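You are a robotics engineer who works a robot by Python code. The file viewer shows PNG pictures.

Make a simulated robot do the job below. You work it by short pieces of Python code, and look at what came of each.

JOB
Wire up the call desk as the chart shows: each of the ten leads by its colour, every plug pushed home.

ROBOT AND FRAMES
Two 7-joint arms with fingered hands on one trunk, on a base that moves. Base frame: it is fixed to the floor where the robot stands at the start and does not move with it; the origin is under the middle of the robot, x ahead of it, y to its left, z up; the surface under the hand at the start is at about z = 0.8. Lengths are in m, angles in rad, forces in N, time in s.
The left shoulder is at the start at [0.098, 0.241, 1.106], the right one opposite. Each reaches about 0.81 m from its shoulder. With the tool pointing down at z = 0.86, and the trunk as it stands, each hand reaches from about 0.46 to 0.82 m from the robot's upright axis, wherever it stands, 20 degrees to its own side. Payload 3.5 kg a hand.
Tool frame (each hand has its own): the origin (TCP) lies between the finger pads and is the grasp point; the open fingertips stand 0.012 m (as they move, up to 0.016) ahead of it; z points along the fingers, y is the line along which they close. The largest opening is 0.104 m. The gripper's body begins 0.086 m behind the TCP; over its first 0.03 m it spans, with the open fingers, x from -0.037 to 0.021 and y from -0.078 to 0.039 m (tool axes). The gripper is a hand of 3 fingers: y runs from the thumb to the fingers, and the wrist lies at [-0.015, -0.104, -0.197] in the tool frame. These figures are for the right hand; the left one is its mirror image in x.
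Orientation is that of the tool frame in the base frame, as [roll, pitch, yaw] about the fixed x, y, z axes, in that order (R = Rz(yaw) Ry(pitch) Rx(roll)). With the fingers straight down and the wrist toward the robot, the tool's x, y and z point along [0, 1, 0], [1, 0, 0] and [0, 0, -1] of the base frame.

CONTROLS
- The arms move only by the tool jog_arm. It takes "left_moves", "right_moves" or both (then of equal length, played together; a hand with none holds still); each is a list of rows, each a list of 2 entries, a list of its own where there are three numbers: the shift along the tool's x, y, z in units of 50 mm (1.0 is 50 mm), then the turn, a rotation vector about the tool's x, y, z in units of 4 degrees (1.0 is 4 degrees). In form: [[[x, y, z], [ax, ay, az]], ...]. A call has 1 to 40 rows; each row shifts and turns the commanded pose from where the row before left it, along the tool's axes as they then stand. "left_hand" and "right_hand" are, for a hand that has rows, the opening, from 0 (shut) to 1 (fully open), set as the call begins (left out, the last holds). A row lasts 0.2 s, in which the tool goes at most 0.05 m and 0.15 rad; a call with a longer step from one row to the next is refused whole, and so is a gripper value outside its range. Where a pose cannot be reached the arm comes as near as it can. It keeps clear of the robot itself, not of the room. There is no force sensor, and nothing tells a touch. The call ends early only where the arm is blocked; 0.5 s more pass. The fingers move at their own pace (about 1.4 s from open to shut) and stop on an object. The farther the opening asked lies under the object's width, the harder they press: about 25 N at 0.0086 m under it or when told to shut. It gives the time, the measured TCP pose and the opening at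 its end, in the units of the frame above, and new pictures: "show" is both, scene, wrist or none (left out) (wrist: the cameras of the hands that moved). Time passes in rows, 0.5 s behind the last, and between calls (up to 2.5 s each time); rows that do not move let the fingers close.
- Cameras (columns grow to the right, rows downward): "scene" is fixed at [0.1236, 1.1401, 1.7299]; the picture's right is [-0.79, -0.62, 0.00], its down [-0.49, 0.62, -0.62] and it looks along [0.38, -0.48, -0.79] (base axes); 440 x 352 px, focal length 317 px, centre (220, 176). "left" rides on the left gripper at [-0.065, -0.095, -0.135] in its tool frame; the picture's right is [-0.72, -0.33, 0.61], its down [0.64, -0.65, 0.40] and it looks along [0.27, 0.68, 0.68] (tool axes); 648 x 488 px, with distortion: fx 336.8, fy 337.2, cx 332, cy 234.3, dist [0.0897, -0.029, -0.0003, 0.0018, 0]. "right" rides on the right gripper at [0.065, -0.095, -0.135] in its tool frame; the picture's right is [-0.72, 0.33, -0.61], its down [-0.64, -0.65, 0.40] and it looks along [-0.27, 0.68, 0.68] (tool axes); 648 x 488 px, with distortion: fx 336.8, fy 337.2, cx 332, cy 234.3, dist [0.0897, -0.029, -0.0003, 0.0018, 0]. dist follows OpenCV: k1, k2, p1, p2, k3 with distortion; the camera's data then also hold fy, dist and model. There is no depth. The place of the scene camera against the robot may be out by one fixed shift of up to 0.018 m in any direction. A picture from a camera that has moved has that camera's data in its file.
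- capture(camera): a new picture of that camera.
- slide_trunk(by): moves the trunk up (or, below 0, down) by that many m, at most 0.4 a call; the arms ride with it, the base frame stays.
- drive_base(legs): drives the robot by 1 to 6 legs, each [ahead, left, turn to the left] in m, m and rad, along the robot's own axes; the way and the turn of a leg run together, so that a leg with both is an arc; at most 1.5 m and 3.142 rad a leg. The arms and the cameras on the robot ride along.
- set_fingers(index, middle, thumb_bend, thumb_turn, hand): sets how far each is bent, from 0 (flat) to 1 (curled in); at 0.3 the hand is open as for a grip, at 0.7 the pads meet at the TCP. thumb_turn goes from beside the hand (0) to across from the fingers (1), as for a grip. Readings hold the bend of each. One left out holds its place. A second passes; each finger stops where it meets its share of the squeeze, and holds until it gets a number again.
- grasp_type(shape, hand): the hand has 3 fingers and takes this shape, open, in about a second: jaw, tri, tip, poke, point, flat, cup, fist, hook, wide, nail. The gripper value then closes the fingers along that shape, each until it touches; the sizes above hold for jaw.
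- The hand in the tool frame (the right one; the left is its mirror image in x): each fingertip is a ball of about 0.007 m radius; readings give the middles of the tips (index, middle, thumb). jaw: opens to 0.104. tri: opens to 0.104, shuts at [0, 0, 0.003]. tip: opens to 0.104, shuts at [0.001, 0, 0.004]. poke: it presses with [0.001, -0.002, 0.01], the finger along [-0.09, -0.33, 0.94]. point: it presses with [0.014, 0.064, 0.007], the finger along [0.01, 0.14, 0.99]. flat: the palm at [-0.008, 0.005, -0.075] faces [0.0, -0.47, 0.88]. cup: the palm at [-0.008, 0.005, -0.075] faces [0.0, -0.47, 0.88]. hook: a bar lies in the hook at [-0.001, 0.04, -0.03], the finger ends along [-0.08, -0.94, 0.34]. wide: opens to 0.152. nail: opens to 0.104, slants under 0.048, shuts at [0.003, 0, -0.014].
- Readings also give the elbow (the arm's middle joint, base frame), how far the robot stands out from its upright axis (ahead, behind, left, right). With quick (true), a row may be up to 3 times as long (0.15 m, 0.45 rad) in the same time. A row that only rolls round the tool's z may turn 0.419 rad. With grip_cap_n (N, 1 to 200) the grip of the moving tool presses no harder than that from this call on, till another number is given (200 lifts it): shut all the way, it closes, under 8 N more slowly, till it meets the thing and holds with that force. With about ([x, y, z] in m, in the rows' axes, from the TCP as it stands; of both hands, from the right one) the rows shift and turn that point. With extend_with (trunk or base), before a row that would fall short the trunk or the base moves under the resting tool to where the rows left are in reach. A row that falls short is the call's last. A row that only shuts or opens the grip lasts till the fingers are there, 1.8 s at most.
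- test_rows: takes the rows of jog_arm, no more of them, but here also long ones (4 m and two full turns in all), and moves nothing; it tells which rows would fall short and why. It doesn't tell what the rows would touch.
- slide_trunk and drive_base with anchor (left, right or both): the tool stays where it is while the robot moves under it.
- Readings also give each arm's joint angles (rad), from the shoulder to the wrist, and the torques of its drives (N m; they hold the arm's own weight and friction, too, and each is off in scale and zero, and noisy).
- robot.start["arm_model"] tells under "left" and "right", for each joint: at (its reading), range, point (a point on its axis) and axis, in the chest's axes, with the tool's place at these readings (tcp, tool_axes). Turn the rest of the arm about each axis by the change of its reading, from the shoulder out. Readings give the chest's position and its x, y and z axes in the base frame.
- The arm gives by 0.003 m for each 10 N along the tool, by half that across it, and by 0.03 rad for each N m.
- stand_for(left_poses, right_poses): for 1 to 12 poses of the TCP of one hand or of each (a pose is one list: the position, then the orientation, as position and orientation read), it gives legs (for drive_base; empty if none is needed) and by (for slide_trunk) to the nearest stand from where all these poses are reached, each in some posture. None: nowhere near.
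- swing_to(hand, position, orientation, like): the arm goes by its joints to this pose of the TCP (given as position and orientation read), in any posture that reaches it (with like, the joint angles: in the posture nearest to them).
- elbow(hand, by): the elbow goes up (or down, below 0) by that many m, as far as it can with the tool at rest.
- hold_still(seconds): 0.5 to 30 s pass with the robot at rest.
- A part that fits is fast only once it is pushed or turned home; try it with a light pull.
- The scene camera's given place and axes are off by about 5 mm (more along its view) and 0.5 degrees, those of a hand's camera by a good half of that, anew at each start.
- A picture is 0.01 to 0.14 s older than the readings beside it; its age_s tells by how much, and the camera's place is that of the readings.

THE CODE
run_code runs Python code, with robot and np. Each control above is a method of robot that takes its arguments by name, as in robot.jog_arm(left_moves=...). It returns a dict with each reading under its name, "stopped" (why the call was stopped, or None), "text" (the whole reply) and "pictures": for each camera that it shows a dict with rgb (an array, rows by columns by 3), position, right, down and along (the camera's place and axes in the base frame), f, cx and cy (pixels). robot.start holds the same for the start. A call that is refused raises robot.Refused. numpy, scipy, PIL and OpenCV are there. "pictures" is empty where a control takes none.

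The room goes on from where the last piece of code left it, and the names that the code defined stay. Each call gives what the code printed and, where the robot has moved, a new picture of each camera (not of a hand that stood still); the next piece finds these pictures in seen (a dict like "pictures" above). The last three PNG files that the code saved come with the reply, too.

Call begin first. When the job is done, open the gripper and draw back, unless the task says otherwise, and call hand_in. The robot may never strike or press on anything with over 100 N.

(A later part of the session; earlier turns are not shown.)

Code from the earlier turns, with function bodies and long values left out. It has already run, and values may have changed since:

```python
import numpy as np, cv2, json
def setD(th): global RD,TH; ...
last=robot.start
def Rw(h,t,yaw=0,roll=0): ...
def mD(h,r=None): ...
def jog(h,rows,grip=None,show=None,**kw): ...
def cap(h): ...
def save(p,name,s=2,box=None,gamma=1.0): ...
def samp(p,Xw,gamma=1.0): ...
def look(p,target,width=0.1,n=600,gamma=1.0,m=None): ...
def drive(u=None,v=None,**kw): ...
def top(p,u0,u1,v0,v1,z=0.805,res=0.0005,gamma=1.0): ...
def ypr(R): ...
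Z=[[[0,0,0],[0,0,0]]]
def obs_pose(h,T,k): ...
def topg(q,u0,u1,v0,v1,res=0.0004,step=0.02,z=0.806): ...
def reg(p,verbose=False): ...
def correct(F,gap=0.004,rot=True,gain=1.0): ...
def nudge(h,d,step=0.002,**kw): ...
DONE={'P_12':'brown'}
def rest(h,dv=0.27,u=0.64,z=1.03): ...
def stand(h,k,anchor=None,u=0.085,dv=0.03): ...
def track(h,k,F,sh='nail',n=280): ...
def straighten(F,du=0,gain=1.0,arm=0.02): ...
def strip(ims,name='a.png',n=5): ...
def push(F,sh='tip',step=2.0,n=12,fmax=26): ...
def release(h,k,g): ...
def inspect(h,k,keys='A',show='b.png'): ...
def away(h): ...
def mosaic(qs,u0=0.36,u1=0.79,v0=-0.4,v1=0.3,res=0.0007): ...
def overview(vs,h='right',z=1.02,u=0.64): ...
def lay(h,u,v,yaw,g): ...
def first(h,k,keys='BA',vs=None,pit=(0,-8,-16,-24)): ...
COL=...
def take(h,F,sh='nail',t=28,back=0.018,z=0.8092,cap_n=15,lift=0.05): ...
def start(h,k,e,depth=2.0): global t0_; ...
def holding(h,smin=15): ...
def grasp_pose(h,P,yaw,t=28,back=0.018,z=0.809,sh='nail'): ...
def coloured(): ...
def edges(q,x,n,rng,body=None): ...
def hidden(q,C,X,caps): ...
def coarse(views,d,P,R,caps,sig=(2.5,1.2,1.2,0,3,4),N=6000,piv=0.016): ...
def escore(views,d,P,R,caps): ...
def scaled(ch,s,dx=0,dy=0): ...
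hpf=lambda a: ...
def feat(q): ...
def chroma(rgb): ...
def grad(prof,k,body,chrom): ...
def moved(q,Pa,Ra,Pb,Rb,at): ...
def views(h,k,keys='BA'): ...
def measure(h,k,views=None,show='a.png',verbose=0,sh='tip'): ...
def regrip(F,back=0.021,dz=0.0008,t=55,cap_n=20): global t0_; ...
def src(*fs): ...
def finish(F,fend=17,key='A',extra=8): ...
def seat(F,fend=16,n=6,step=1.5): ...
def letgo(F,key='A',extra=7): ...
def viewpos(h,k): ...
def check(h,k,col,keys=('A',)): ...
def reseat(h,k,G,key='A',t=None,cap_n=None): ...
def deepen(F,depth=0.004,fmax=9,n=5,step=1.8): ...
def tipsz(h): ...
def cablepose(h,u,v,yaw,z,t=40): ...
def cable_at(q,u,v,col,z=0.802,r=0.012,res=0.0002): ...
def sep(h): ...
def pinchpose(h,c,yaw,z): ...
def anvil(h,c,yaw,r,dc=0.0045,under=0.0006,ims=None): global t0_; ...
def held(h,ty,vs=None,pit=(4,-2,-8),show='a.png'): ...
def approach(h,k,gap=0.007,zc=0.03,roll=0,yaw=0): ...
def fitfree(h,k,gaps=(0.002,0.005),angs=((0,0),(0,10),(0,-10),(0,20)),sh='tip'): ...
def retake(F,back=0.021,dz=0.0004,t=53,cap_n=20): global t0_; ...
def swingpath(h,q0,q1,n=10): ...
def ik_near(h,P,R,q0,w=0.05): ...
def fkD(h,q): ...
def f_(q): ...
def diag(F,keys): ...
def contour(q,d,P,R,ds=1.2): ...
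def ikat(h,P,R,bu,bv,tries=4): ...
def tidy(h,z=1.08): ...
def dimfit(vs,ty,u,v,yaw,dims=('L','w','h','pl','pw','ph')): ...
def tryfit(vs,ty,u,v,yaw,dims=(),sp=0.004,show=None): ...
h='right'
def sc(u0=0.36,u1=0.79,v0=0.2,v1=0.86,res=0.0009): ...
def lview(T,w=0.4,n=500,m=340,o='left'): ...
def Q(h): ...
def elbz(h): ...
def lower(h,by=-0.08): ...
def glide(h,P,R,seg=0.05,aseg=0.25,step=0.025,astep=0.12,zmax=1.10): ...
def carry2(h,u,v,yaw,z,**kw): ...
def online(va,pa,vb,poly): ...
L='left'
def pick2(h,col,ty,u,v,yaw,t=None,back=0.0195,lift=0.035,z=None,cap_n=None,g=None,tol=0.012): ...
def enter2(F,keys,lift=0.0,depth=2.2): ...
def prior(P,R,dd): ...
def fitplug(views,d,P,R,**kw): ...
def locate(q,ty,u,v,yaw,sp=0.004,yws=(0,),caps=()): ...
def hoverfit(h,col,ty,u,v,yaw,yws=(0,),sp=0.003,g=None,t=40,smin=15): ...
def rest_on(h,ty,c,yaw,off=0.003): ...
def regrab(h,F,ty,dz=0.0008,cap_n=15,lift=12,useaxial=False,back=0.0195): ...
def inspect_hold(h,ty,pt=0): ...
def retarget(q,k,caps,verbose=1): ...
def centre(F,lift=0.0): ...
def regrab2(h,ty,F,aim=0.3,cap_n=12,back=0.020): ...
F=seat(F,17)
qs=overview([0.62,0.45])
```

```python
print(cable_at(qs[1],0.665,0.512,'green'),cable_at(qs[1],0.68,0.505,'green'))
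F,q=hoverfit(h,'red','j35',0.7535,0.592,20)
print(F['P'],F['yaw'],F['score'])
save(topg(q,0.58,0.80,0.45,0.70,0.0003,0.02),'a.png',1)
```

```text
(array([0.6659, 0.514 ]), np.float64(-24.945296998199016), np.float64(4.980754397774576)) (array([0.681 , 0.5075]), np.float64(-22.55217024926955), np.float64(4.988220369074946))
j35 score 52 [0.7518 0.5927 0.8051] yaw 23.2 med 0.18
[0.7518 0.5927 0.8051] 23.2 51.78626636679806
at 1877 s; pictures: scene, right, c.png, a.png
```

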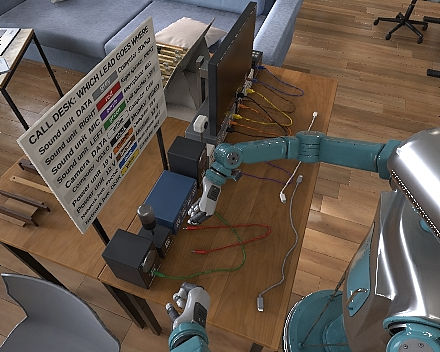

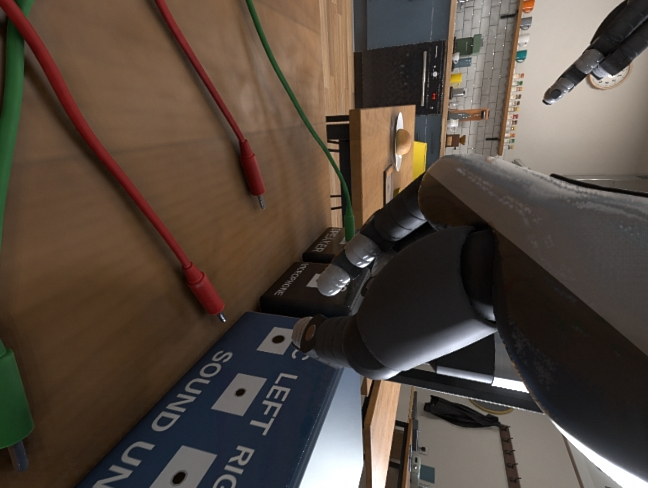

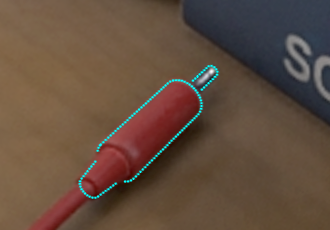

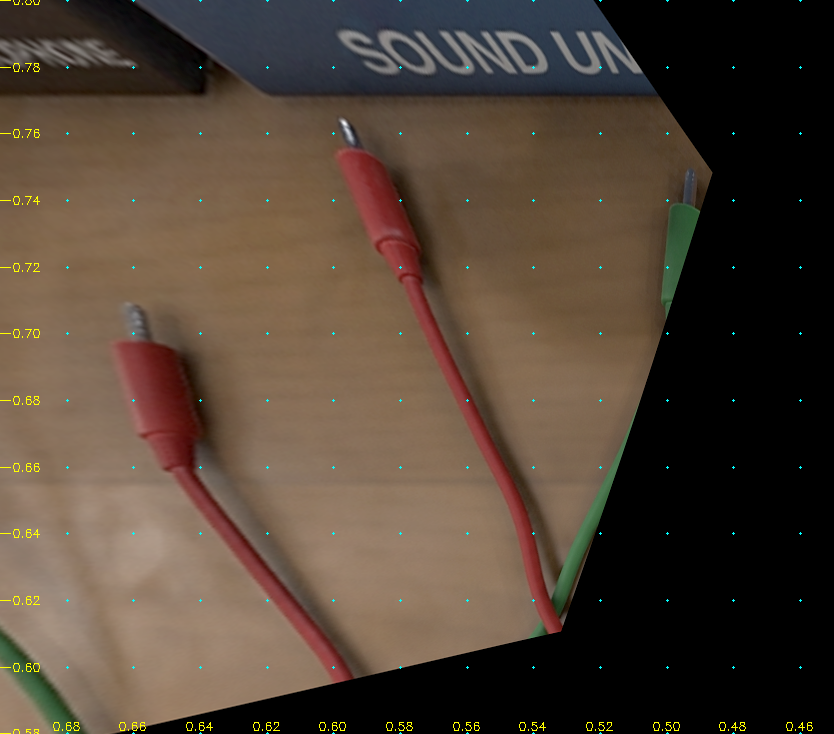

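```python
take(h,F,sh='tip',t=54,back=0.019,z=0.8062,cap_n=6,lift=0.02)
c=np.array([0.679,0.5085]); yaw=8
glide(h,*pinchpose(h,c,yaw,0.835))
glide(L,*obs_pose(L,np.array([c[0]+0.04,c[1]+0.02,0.815]),'A'))
q=reg(cap(h)); ql=reg(cap(L)); print(sep(h))
save(look(ql,[c[0],c[1],0.815],0.25,700,0.7,450)['rgb'],'a.png',1); save(topg(q,0.62,0.76,0.44,0.58,0.0002,0.01,z=0.802),'b.png',1)
print(cable_at(q,c[0],c[1],'green'))
```

```text
tips z [0.8068 0.8078]
sep closed 23.5 lifted 20.3 [  1.3   9.4   5.2  -1.1 -10.6   2.8]
20.285955732969548
(array([0.6833, 0.5165]), np.float64(-28.167694176313205), np.float64(4.515249519183366))
at 1891 s; pictures: scene, right, left, a.png, b.png
```

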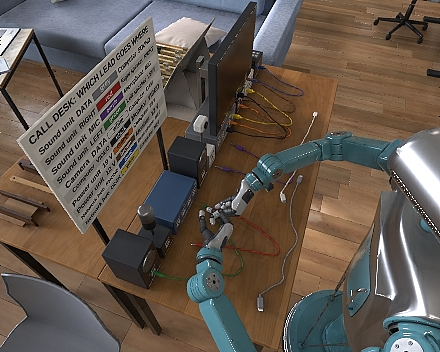

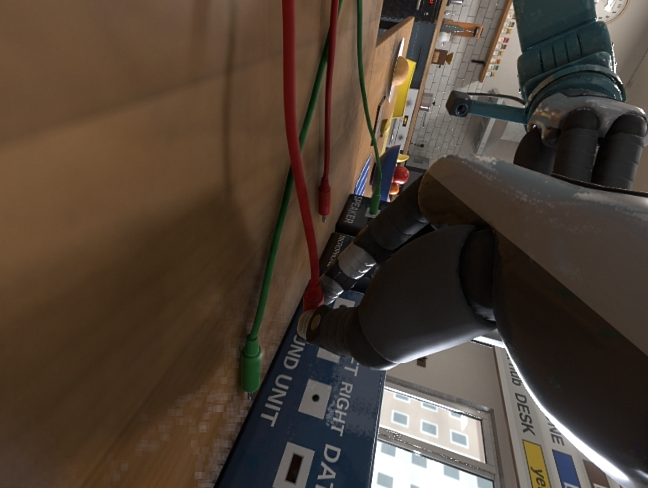

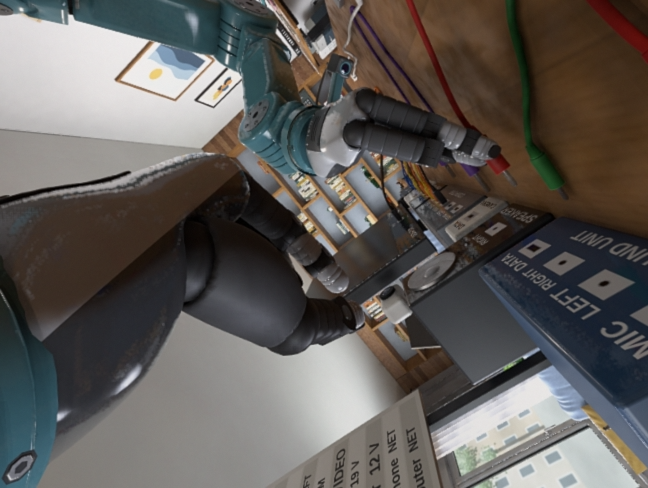

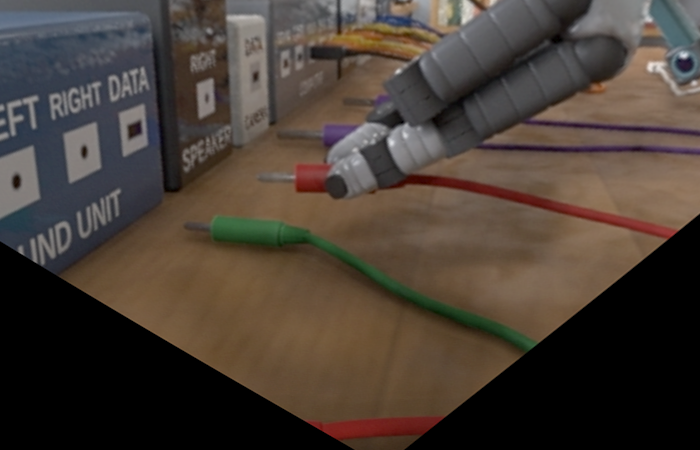

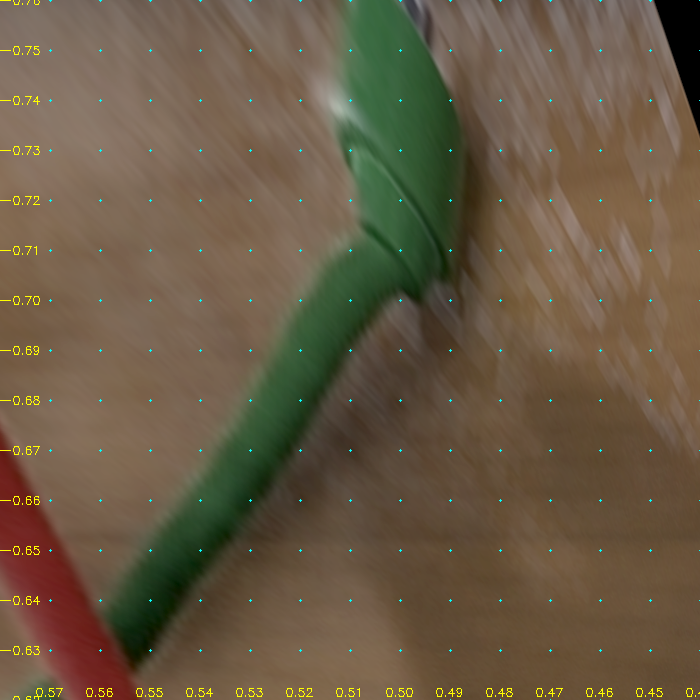

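```python
def cable3(qa,qb,u,v,col,zs=np.arange(0.801,0.816,0.001)):
    out=[]
    for z in zs:
        a=cable_at(qa,u,v,col,z=z,r=0.014); b=cable_at(qb,u,v,col,z=z,r=0.014); an=np.radians(a[1]); n=np.array([-np.sin(an),np.cos(an)])
        out.append(((a[0]-b[0])@n,z,*(a[0]+b[0])/2,a[1],b[1]))
    out=np.array(out); i=np.argmin(abs(out[:,0])); return out[i]
for u_,v_ in((0.69,0.505),(0.679,0.51),(0.665,0.517),(0.65,0.525),(0.635,0.535)): print(cable3(q,ql,u_,v_,'green'), cable3(q,qs[1],u_,v_,'green'))
```

```text
[ -0.0004   0.813    0.6956   0.5084  74.2591 -39.7948] [  0.0004   0.806    0.6886   0.5025 -37.9875 -23.0204]
[ -0.0008   0.805    0.6807   0.512  -29.3357 -48.3983] [  0.0003   0.807    0.6773   0.5065 -29.8161 -22.5744]
[ -0.0013   0.804    0.6695   0.522  -31.3924 -50.844 ] [ -0.0006   0.808    0.6624   0.5119 -29.9332 -24.9127]
[  0.0003   0.806    0.653    0.5246 -36.7814  67.6893] [ -0.0009   0.813    0.6477   0.5213  74.2445 -26.6986]
[ -0.0003   0.802    0.6419   0.5445 -37.3297 -34.9835] [  0.0003   0.81     0.6308   0.5268 -30.8272 -23.9303]
at 1891 s; pictures: none, as the robot has not moved
```

```python
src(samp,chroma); print(COL)
def colmask(q,col):
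    im=cv2.GaussianBlur(q['rgb'].astype(np.float32),(0,0),0.7); R_,G_,B_=im[...,0],im[...,1],im[...,2]; s=R_+G_+B_+20
    return {'green':(G_-np.maximum(R_,B_))/s>0.03,'red':((R_-1.9*G_)/s>0.03),'purple':((B_-G_)/s>0.09)&((R_-G_)/s>0.02)}[col]
def slice3(qa,qb,u,col,v0,v1,z0=0.798,z1=0.83,res=0.0002):
    vs_,zs_=np.meshgrid(np.arange(v0,v1,res),np.arange(z0,z1,res)); X=np.stack([np.full_like(vs_,u),vs_,zs_],-1)@RD.T; m=1
    for q_ in (qa,qb):
        mq=dict(q_); mq['rgb']=colmask(q_,col).astype(np.uint8)*255; m=m*(samp(mq,X)>128)
    if m.sum()==0: return None
    m=m>0; return np.array([u,vs_[m].mean(),zs_[m].mean(),m.sum()*res*res*1e6])
for u_ in np.arange(0.73,0.62,-0.01): print(slice3(q,ql,u_,'green',0.47,0.58))
```

```text
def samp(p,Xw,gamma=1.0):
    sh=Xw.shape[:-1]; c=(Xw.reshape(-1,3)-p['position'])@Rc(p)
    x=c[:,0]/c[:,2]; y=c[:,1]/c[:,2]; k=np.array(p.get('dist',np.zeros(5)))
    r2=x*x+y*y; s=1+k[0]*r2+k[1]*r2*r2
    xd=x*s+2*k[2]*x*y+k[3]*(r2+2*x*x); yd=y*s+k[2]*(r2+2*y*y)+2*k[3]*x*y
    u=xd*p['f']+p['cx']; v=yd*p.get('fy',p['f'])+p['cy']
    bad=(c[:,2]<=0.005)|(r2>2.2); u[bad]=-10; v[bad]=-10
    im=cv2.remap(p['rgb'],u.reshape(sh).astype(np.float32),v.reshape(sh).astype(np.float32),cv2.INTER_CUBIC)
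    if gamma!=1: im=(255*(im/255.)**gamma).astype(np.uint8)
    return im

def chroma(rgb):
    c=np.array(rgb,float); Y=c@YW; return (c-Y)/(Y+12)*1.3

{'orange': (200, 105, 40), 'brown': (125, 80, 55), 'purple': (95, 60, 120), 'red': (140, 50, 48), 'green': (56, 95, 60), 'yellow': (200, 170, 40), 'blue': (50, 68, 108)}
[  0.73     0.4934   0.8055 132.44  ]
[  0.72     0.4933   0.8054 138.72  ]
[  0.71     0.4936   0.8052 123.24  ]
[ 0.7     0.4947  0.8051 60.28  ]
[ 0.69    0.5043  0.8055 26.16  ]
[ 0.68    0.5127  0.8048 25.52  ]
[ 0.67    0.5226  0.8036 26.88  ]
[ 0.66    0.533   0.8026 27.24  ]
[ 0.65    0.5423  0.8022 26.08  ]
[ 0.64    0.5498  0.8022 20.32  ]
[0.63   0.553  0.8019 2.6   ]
at 1891 s; pictures: none, as the robot has not moved
```

```python
c=np.array([0.658,0.535]); yaw=-5
glide(L,*obs_pose(L,np.array([c[0]+0.04,c[1]+0.02,0.815]),'A'))
glide(h,*pinchpose(h,c,yaw,0.826))
q=reg(cap(h)); ql=reg(cap(L))
for u_ in (0.668,0.658,0.648): print(slice3(q,ql,u_,'green',0.47,0.58))
save(look(ql,[c[0],c[1],0.815],0.25,700,0.7,450)['rgb'],'a.png',1); print(sep(h))
```

```text
[ 0.668   0.5335  0.8032 28.04  ]
[ 0.658   0.544   0.8025 31.4   ]
[ 0.648   0.5535  0.8023 28.28  ]
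20.285955732969548
at 1893 s; pictures: scene, right, left, a.png
```

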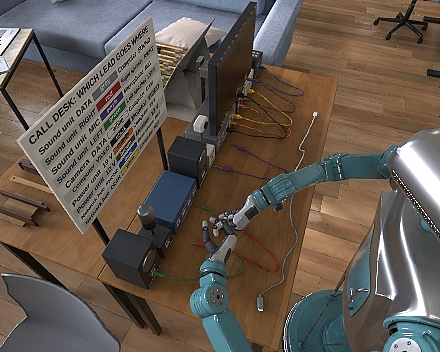

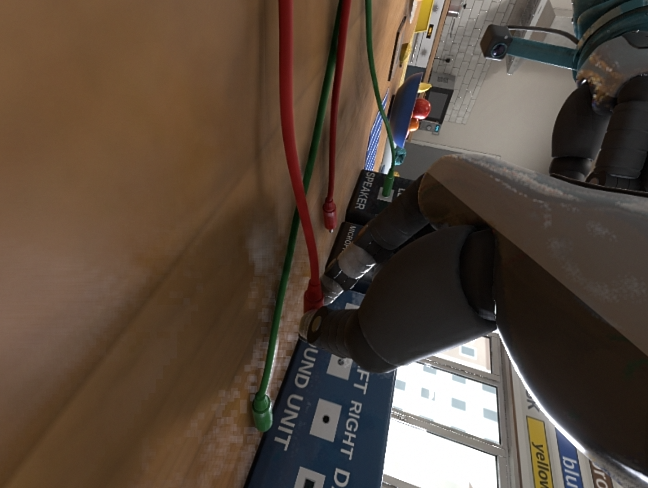

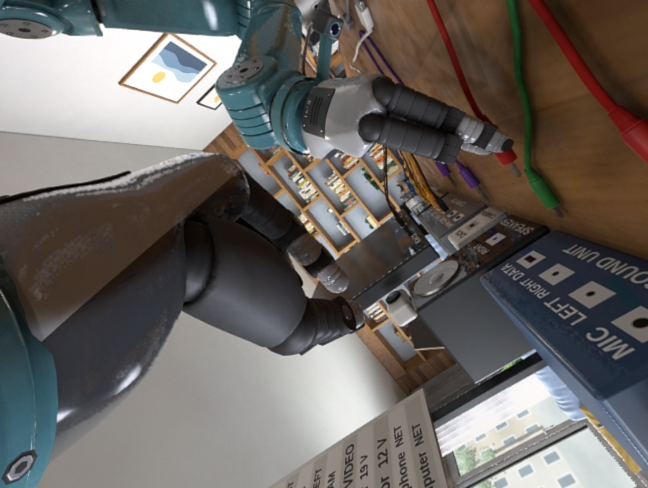

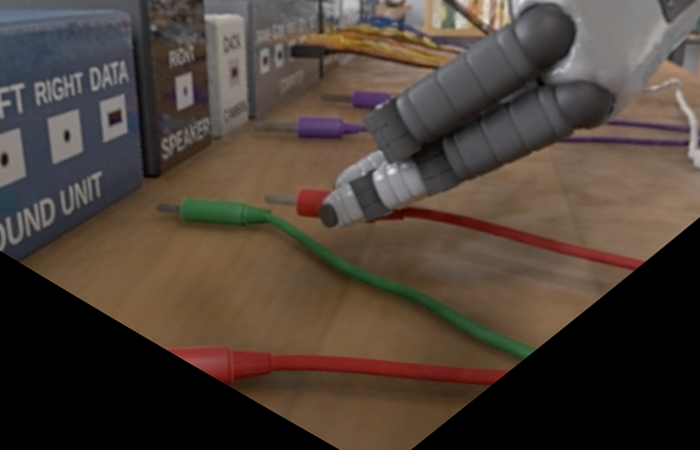

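```python
c=np.array([0.659,0.5435]); yaw=-5
glide(h,*pinchpose(h,c,yaw,0.822))
q=reg(cap(h)); ql=reg(cap(L)); s=slice3(q,ql,0.659,'green',0.47,0.58); print(s)
c[1]=s[1]
F=rest_on(h,'j35',c,yaw); print(F['P'],ypr(F['R']),F['pinch'])
```

```text
[ 0.659   0.5434  0.8025 27.92  ]
sep on cable 20.8 [0.811  0.8137]
tip [0.6923 0.5413 0.8085] ypr [-3.   0.7  2. ] sd [0.29 0.36 0.19 0.27 0.72] pinch in plug [-20.1  -0.    3.3] med 0.16
[0.6783 0.5421 0.8087] [-3.   0.7  2. ] [-20.0973  -0.0155   3.2512]
at 1897 s; pictures: scene, right, a.png
```

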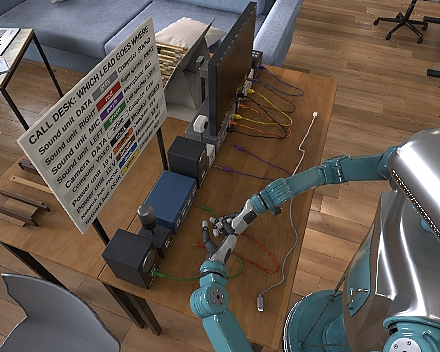

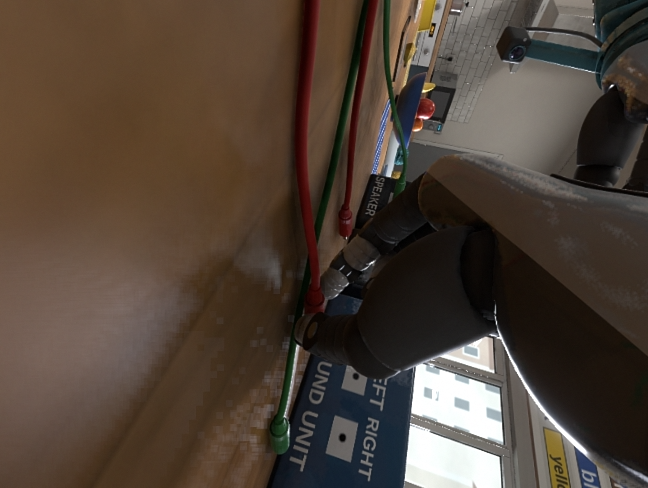

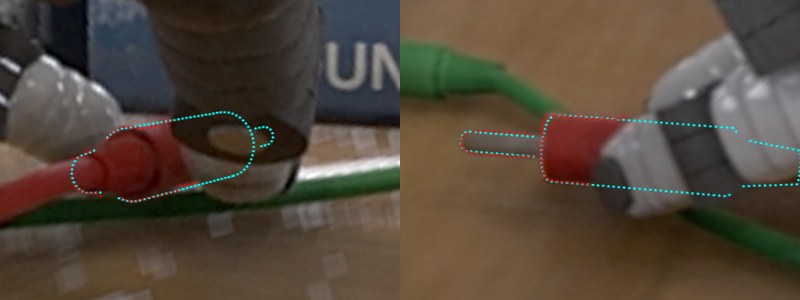

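```python
F=regrab2(h,'j35',F); print(F['pinch'],sep(h))
```

```text
tip [0.6919 0.541  0.808 ] ypr [-5.8  2.   1.8] sd [0.19 0.37 0.18 0.29 0.74] pinch in plug [-20.4  -0.5  -0.1] med 0.15
 axis 0.8090 open tips 0.8092 closed 0.8091 offset -0.1 sep 20.4
tip [0.6917 0.5404 0.8196] ypr [-5.6  1.9  1.8] sd [0.25 0.4  0.2  0.3  0.79] pinch in plug [-20.   -0.4  -0. ] med 0.18
sep 20.4 {'sh': 'tip', 't': 53.199999999999996, 'back': np.float64(0.020024516836048924), 'drop': np.float64(-2.9887315438755137e-05)}
[-20.0245  -0.4418  -0.0299] 20.378665314490053
at 1900 s; pictures: scene, right, b.png
```

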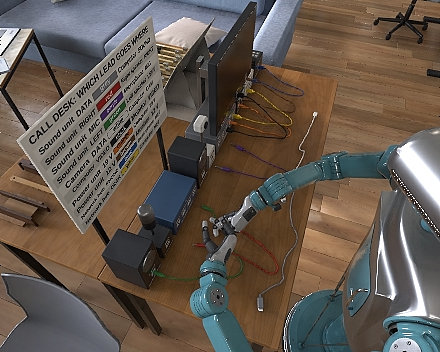

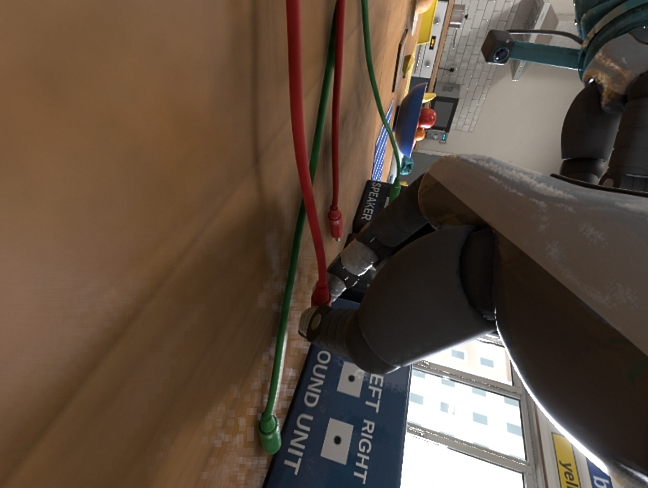

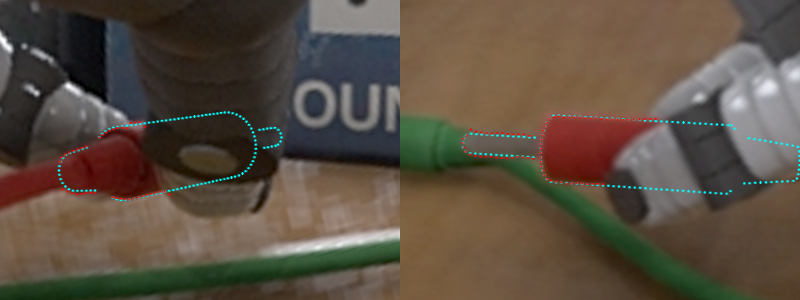

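```python
k='RS'
P=mD(L)[0]; glide(L,[0.66,P[1]+0.08,1.03],Rw(L,55,-15))
carry2(h,0.71,0.55,0,0.855)
drive(0.085,0.44)
print(sep(h),tipsz(h))
approach(h,k,zc=0); F=first(h,k,['B','A'],pit=(4,-2,-8))
```

```text
sep 19.9 [ 0.93   0.534 -0.871  1.876  0.714 -0.794 -0.89 ] elbow z 0.9107
base [0.0909 0.4417 0.0003]
19.900753754569195 [[0.6948 0.4015 0.8561]
 [0.6938 0.3817 0.8561]]
hand shift between views [-0.04 -0.58  0.14]
scores [(76, 0), (76, 0), (75, 0)]
tip [0.7656 0.3897 0.8375] ypr [1.3 1.1 1.7] sd [0.06 0.21 0.1  0.24 0.42] pinch in plug [-19.7  -0.6   0.1] med 0.12
==> tip - socket (mm) [-8.82  0.61 -2.41] n [8, 7, 6]
at 1910 s; pictures: scene, right, left, a.png
```

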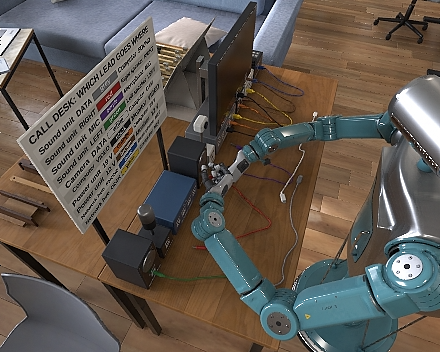

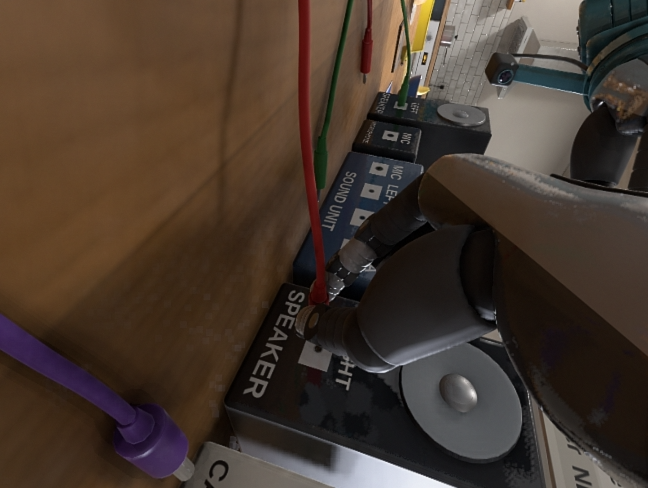

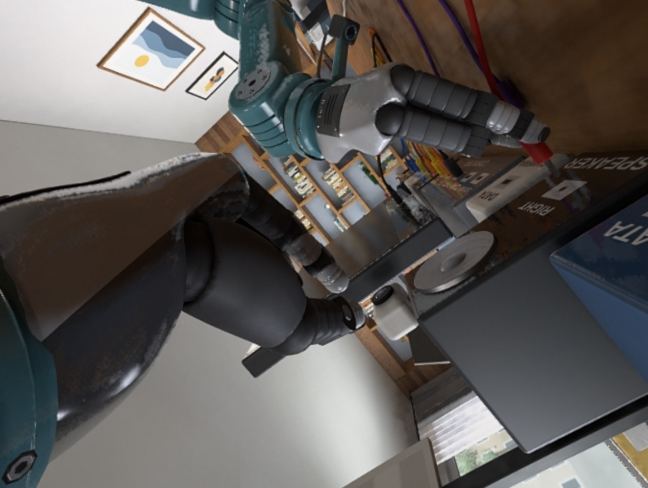

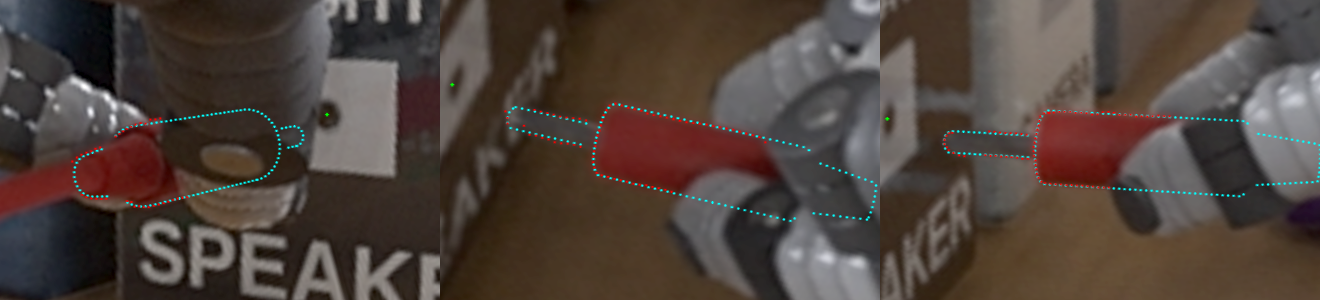

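```python
F=enter2(F,['B','A'],depth=2.5); print(F['gap'],F['f'])
```

```text
hand shift between views [ 0.08 -0.28  0.26]
tip [0.7701 0.3867 0.8401] ypr [-4.6  0.1  2.1] sd [0.07 0.23 0.1  0.24 0.46] pinch in plug [-20.9  -0.8   0.2] med 0.18
==> tip - socket (mm) [-4.33 -2.43  0.18] n [11, 6, 6]
hand shift between views [ 0.16 -0.45  0.21]
tip [0.77   0.3909 0.8416] ypr [ 3.4 -1.6  2. ] sd [0.08 0.14 0.09 0.2  0.34] pinch in plug [-19.7  -0.5  -0.4] med 0.13
==> tip - socket (mm) [-4.35  1.78  1.67] n [9, 7, 6]
hand shift between views [ 0.11 -0.33  0.24]
tip [0.7694 0.3895 0.8396] ypr [-0.5  0.2  1.9] sd [0.08 0.14 0.1  0.22 0.38] pinch in plug [-20.   -0.5  -0.3] med 0.17
==> tip - socket (mm) [-5.02  0.4  -0.31] n [10, 6, 6]
  bias spread [ 0.2  0.2  0.  -0.2  0.2 -0.4 -0.5  0.4] plate shift [0. 0. 0.] [10, 11, 11, 10]
 gap 11.7 ang [-0.1  0.8] F [ 2.1  1.8 -1.1] give 0.5 pinch [-19.3  -0.6   0. ] sep 20.2 x [ 0.9 -0.5] med 0.15
in
0.01168390475665726 [ 2.1  1.8 -1.1]
at 1926 s; pictures: scene, right, b.png
```

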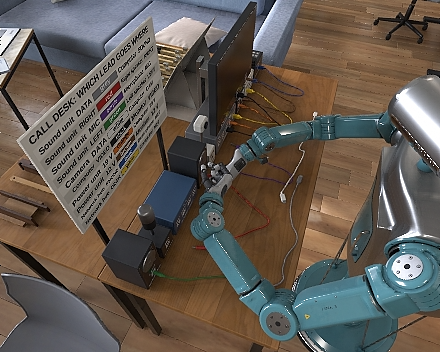

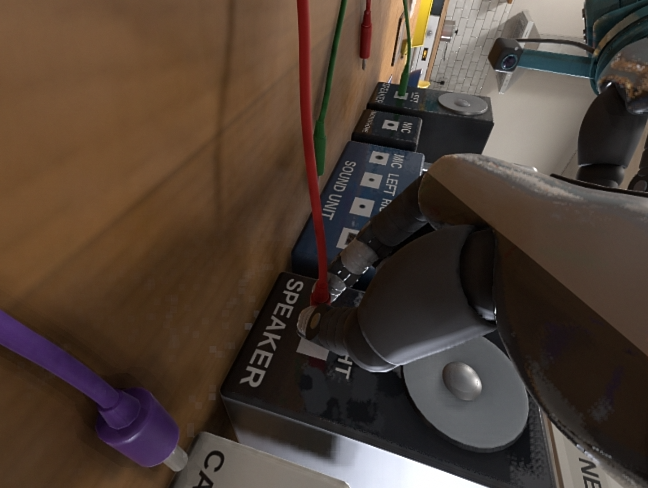

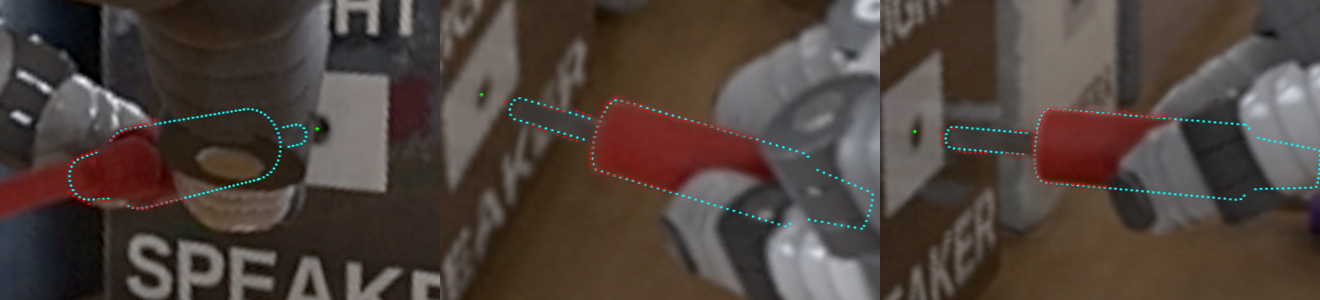

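```python
F=deepen(F,0.0065)
if F['depth']>0.005 and -1.2<F['pinch'][2]<1.9:
    jog(h,Z,0.0,grip_cap_n=20); F=push(F); F=seat(F,17)
print(F['gap'],F['f'],F['pinch'],F['ang'])
```

```text
gap 10.7 ang [-0.8  0.3] F [ 3.9  2.4 -1.1] give 1.3 pinch [-19.2  -0.6   0.1] sep 20.2 x [ 0.9 -0.5] med 0.13
 gap 9.6 ang [-0.3  0.8] F [ 5.1  1.9 -1.1] give 1.5 pinch [-19.5  -0.4  -0.7] sep 20.1 x [0.9 1.8] med 0.11
 gap 8.7 ang [-0.6 -0. ] F [ 6.2  1.6 -0.8] give 2.2 pinch [-19.6  -0.8   0.1] sep 20.6 x [0.9 0.9] med 0.13
 gap 6.2 ang [-0.7  0. ] F [ 5.1  1.2 -0.8] give 1.6 pinch [-19.7  -0.8   0.1] sep 20.6 x [0.9 0.9] med 0.15
 gap 5.8 ang [-2.7  2. ] F [7.7 0.9 1.3] give 3.8 pinch [-19.8  -0.9  -2.9] sep 17.0 x [1.2 0.1] med 0.11
 gap 5.7 ang [-2.4  1.9] F [9.9 0.4 0.1] give 4.7 pinch [-19.1  -1.4  -3. ] sep 17.9 x [1.2 0.6] med 0.12
 gap 4.9 ang [-1.8  4.8] F [ 4.9 -1.7  8.3] give 2.1 pinch [-18.   -1.3 -10.6] sep 8.1 x [2.1 4.9] med 0.11
HALT
0.00493371640786322 [ 4.9 -1.7  8.3] [-18.0459  -1.2858 -10.6464] [-1.8  4.8]
at 1932 s; pictures: scene, right, a.png
```

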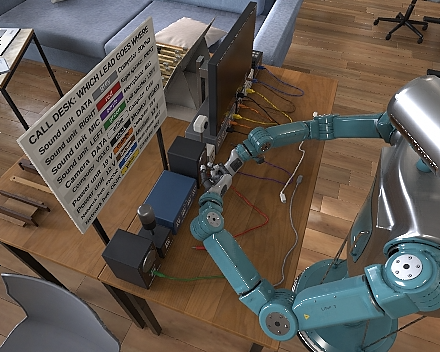

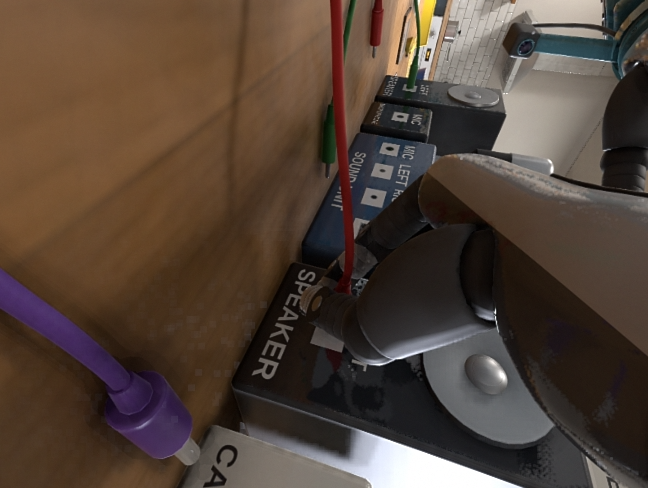

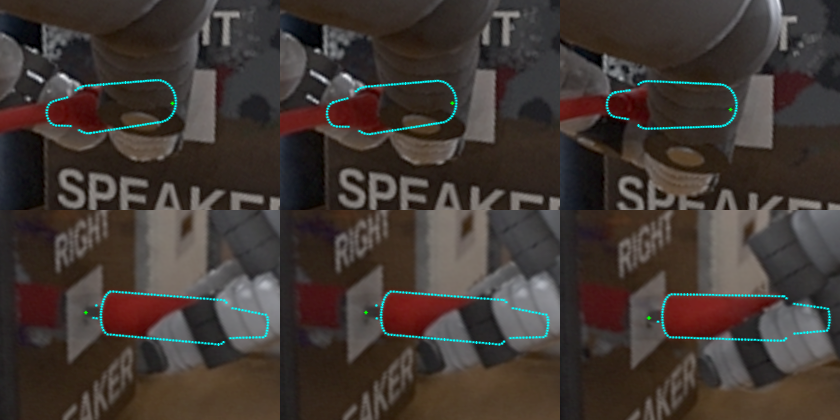

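```python
F=retake(F,dz=0.0008); print(F['gap'],F['f'],F['pinch'],F['ang']); save(F['im'],'a.png',2)
```

```text
gap 5.4 ang [-2.7  0. ] F [0. 0. 0.] give 0.1 pinch [-22.3  -0.8   2.5] sep 23.4 x [1.5 2.1] med 0.16
 gap 5.4 ang [-3.9 -2.1] F [0. 0. 0.] give 0.5 pinch [-22.5   0.2   2.3] sep 22.1 x [0.9 1.8] med 0.13
 gap 5.4 ang [-4.5 -2.3] F [0. 0. 0.] give 0.8 pinch [-22.9  -0.7  -0.3] sep 24.0 x [0.9 2.6] med 0.12
 gap 5.6 ang [ 1.4 -1.1] F [-1.5 -4.2  1.2] give 0.4 pinch [-20.2  -1.   -0.1] sep 23.3 x [ 0.9 -0.2] med 0.17
0.005599360720177637 [-1.5 -4.2  1.2] [-20.2385  -0.9678  -0.06  ] [ 1.4 -1.1]
at 1938 s; pictures: scene, right, a.png
```

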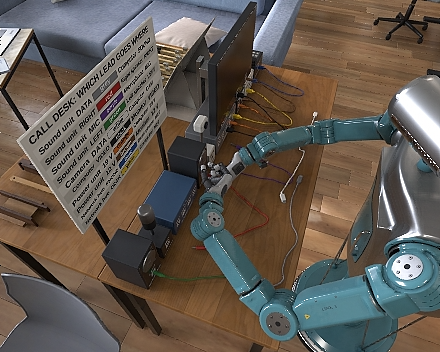

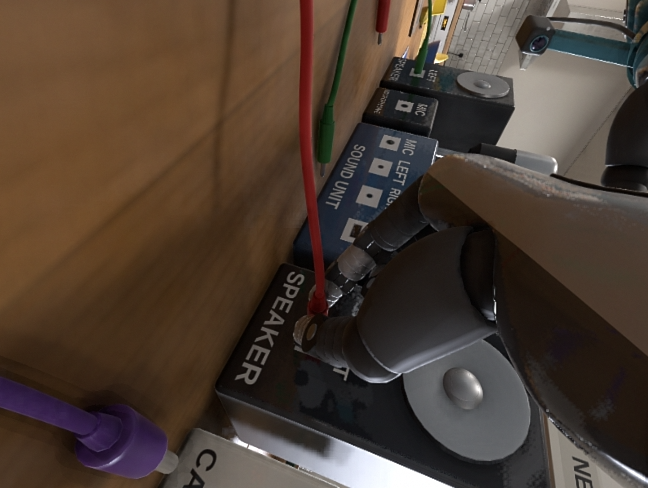

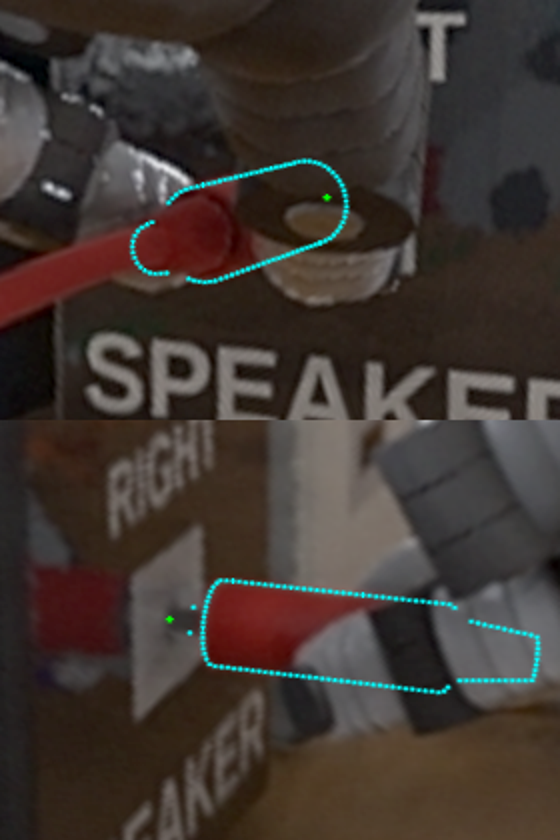

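```python
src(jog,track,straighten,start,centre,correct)
jog(h,Z,0.0,grip_cap_n=20); F=track(h,k,F,'tip'); print(last[h+'_fingertips'])
```

```text
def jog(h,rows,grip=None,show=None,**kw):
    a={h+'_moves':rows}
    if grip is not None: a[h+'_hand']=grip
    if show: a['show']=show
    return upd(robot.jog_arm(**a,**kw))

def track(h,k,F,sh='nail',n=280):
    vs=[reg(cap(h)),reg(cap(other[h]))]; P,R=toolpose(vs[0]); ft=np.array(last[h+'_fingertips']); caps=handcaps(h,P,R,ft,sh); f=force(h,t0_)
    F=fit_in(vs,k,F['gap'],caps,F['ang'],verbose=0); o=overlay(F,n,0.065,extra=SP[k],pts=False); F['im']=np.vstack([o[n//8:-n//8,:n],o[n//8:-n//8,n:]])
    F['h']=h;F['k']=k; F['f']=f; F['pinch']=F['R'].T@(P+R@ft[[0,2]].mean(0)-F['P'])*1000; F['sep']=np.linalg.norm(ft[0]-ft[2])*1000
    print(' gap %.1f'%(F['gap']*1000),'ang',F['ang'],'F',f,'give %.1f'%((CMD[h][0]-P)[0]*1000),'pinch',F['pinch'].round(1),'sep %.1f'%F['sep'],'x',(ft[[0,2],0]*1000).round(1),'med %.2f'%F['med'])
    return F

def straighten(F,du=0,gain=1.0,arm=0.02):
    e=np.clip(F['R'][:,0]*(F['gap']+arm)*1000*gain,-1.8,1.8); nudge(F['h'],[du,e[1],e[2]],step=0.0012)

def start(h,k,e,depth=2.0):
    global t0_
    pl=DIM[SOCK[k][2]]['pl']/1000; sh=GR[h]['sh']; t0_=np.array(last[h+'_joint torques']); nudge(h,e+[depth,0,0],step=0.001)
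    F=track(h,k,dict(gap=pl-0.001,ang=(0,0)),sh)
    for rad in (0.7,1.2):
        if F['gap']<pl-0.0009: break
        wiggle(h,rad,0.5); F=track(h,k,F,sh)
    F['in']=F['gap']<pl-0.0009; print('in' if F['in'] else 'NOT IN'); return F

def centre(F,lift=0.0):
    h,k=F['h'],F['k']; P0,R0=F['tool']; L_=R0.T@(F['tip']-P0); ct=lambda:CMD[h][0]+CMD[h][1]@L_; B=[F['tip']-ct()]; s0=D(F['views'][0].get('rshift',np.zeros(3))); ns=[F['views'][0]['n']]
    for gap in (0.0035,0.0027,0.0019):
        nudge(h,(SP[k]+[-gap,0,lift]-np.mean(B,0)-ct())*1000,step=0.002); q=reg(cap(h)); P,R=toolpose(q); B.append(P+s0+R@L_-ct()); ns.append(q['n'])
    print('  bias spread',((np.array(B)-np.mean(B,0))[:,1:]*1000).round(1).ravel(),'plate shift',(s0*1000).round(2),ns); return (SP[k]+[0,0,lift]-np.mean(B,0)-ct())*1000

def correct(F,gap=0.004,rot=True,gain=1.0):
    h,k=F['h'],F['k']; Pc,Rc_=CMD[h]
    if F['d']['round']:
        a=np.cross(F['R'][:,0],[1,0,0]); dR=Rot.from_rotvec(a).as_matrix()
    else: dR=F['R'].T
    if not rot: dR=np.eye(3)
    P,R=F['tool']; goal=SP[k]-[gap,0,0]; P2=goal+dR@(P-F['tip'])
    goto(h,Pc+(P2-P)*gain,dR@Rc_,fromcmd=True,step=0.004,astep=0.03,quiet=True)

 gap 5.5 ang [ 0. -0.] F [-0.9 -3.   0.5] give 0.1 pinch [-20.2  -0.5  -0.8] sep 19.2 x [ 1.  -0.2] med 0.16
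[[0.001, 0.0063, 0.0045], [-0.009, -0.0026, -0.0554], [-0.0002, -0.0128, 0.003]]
at 1939 s; pictures: scene
```

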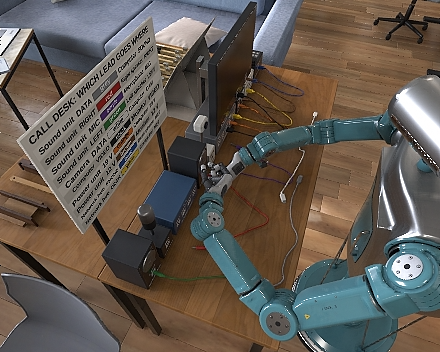

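```python
def push3(F,n=14,dz=0.001,fmax=24,lim=2.4):
    h,k=F['h'],F['k']; ims=[]; home=0; rt=0
    for i in range(n):
        if F['d']['round'] and abs(F['pinch'][2])>lim and F['gap']>0.0011:
            if rt>=2 or F['d']['pl']/1000-F['gap']<0.006: print('STOP creep'); break
            rt+=1; nudge(h,[-max(0,F['f'][0]-2)*0.25,0,0]); F=retake(F,dz=dz); jog(h,Z,0.0); F=track(h,k,F,'tip'); continue
        g0=F['gap']; straighten(F,2.0 if home==0 else 1.2,0.6); F=track(h,k,F,'tip'); ims.append(F['im'])
        if F['gap']<0.0011: home+=1
        if home>=2 and g0-F['gap']<0.0004: break
        if abs(F['ang']).max()>7 or F['f'][0]>fmax or F['pinch'][0]>-11 or abs(F['pinch'][2])>6: print('HALT'); break
    F['home']=home>=2
    if ims: strip(ims)
    return F
F=push3(F)
if F['home']: F=seat(F,17)
print(F['gap'],F['f'],F['pinch'],F['ang'])
```

```text
gap 5.5 ang [-0.6 -0.4] F [ 1.1 -2.8  0.9] give 1.7 pinch [-19.8  -0.5  -0.8] sep 19.2 x [ 1.  -0.2] med 0.17
 gap 5.4 ang [-0.8  0.5] F [ 5.2 -2.5  0.6] give 3.2 pinch [-19.4  -0.3  -0.7] sep 19.2 x [ 1.  -0.2] med 0.19
 gap 5.1 ang [-1.5  0.4] F [ 8.6 -2.1  0.6] give 4.4 pinch [-19.7  -0.7  -0.9] sep 20.2 x [1.  1.1] med 0.15
 gap 4.1 ang [-1.3  0.3] F [ 9.5 -3.7  1.5] give 5.1 pinch [-19.4  -0.7  -0.8] sep 20.2 x [1.  1.1] med 0.14
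 gap 3.7 ang [-1.9 -1.4] F [12.7 -1.8  0.2] give 5.7 pinch [-18.9  -1.4  -1.2] sep 19.3 x [2.7 1.1] med 0.16
 gap 0.8 ang [-0.3  0. ] F [10.1 -2.3  0.4] give 5.1 pinch [-19.1  -1.5  -1.2] sep 19.3 x [2.7 1.1] med 0.14
 gap -0.1 ang [-0.6  0.9] F [10.7 -2.7  0.8] give 5.1 pinch [-18.8  -1.6  -1.4] sep 19.3 x [2.7 1.1] med 0.11
 gap -0.1 ang [ 0.2 -0.1] F [13.6 -2.2  1.7] give 6.3 pinch [-19.5  -1.   -1.3] sep 18.0 x [1.3 2.5] med 0.18
 gap -0.1 ang [ 0.1 -0. ] F [15.4 -1.9  1.1] give 7.2 pinch [-18.9  -1.   -1.4] sep 18.0 x [1.3 2.5] med 0.18
 gap -0.1 ang [-0.1 -0.1] F [15.8 -1.8  0.9] give 7.8 pinch [-18.   -0.9  -1.6] sep 18.0 x [1.3 2.5] med 0.19
 gap 0.1 ang [-0.2  4.7] F [ 3.5 -4.2 11. ] give 2.6 pinch [-11.6  -1.   -9.9] sep 7.7 x [1.7 4.1] med 0.15
7.929303621123651e-05 [ 3.5 -4.2 11. ] [-11.5847  -0.9527  -9.9221] [-0.2  4.7]
at 1946 s; pictures: scene, right, a.png
```

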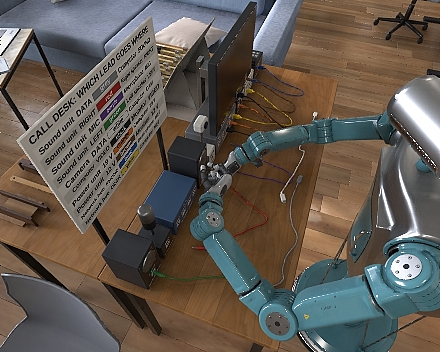

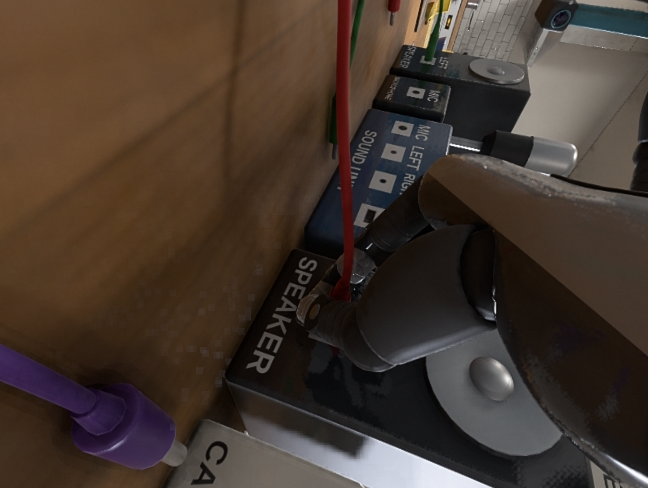

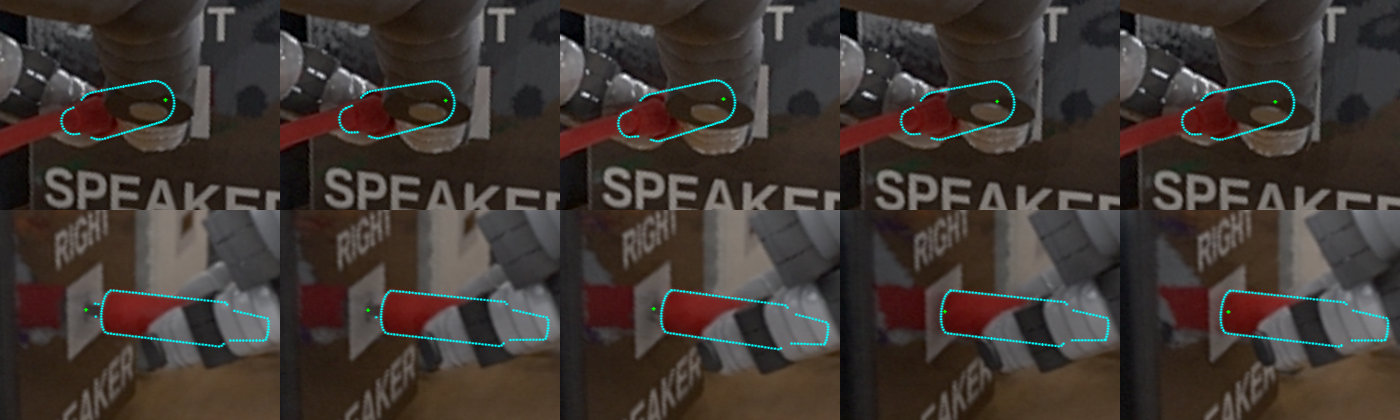

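```python
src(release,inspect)
jog(h,Z,(F['d']['w']+7)/104); F=track(h,k,F,'tip')
G=letgo(F,'A'); DONE['RS']='red'; away(h)
```

```text
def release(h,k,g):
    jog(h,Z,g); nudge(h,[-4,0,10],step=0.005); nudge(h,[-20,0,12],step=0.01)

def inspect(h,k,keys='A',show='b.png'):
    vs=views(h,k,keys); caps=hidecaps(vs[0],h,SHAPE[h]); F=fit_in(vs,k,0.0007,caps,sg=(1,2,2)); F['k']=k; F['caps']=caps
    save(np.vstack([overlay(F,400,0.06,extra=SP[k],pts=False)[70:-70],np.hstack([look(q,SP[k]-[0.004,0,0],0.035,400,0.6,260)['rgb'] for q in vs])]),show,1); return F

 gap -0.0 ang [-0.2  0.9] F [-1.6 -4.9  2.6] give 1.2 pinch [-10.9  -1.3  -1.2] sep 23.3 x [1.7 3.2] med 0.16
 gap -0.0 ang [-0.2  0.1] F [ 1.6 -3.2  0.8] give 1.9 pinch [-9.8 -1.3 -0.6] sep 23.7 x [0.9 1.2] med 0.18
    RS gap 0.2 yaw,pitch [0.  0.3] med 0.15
at 1955 s; pictures: scene, right, left, b.png
```

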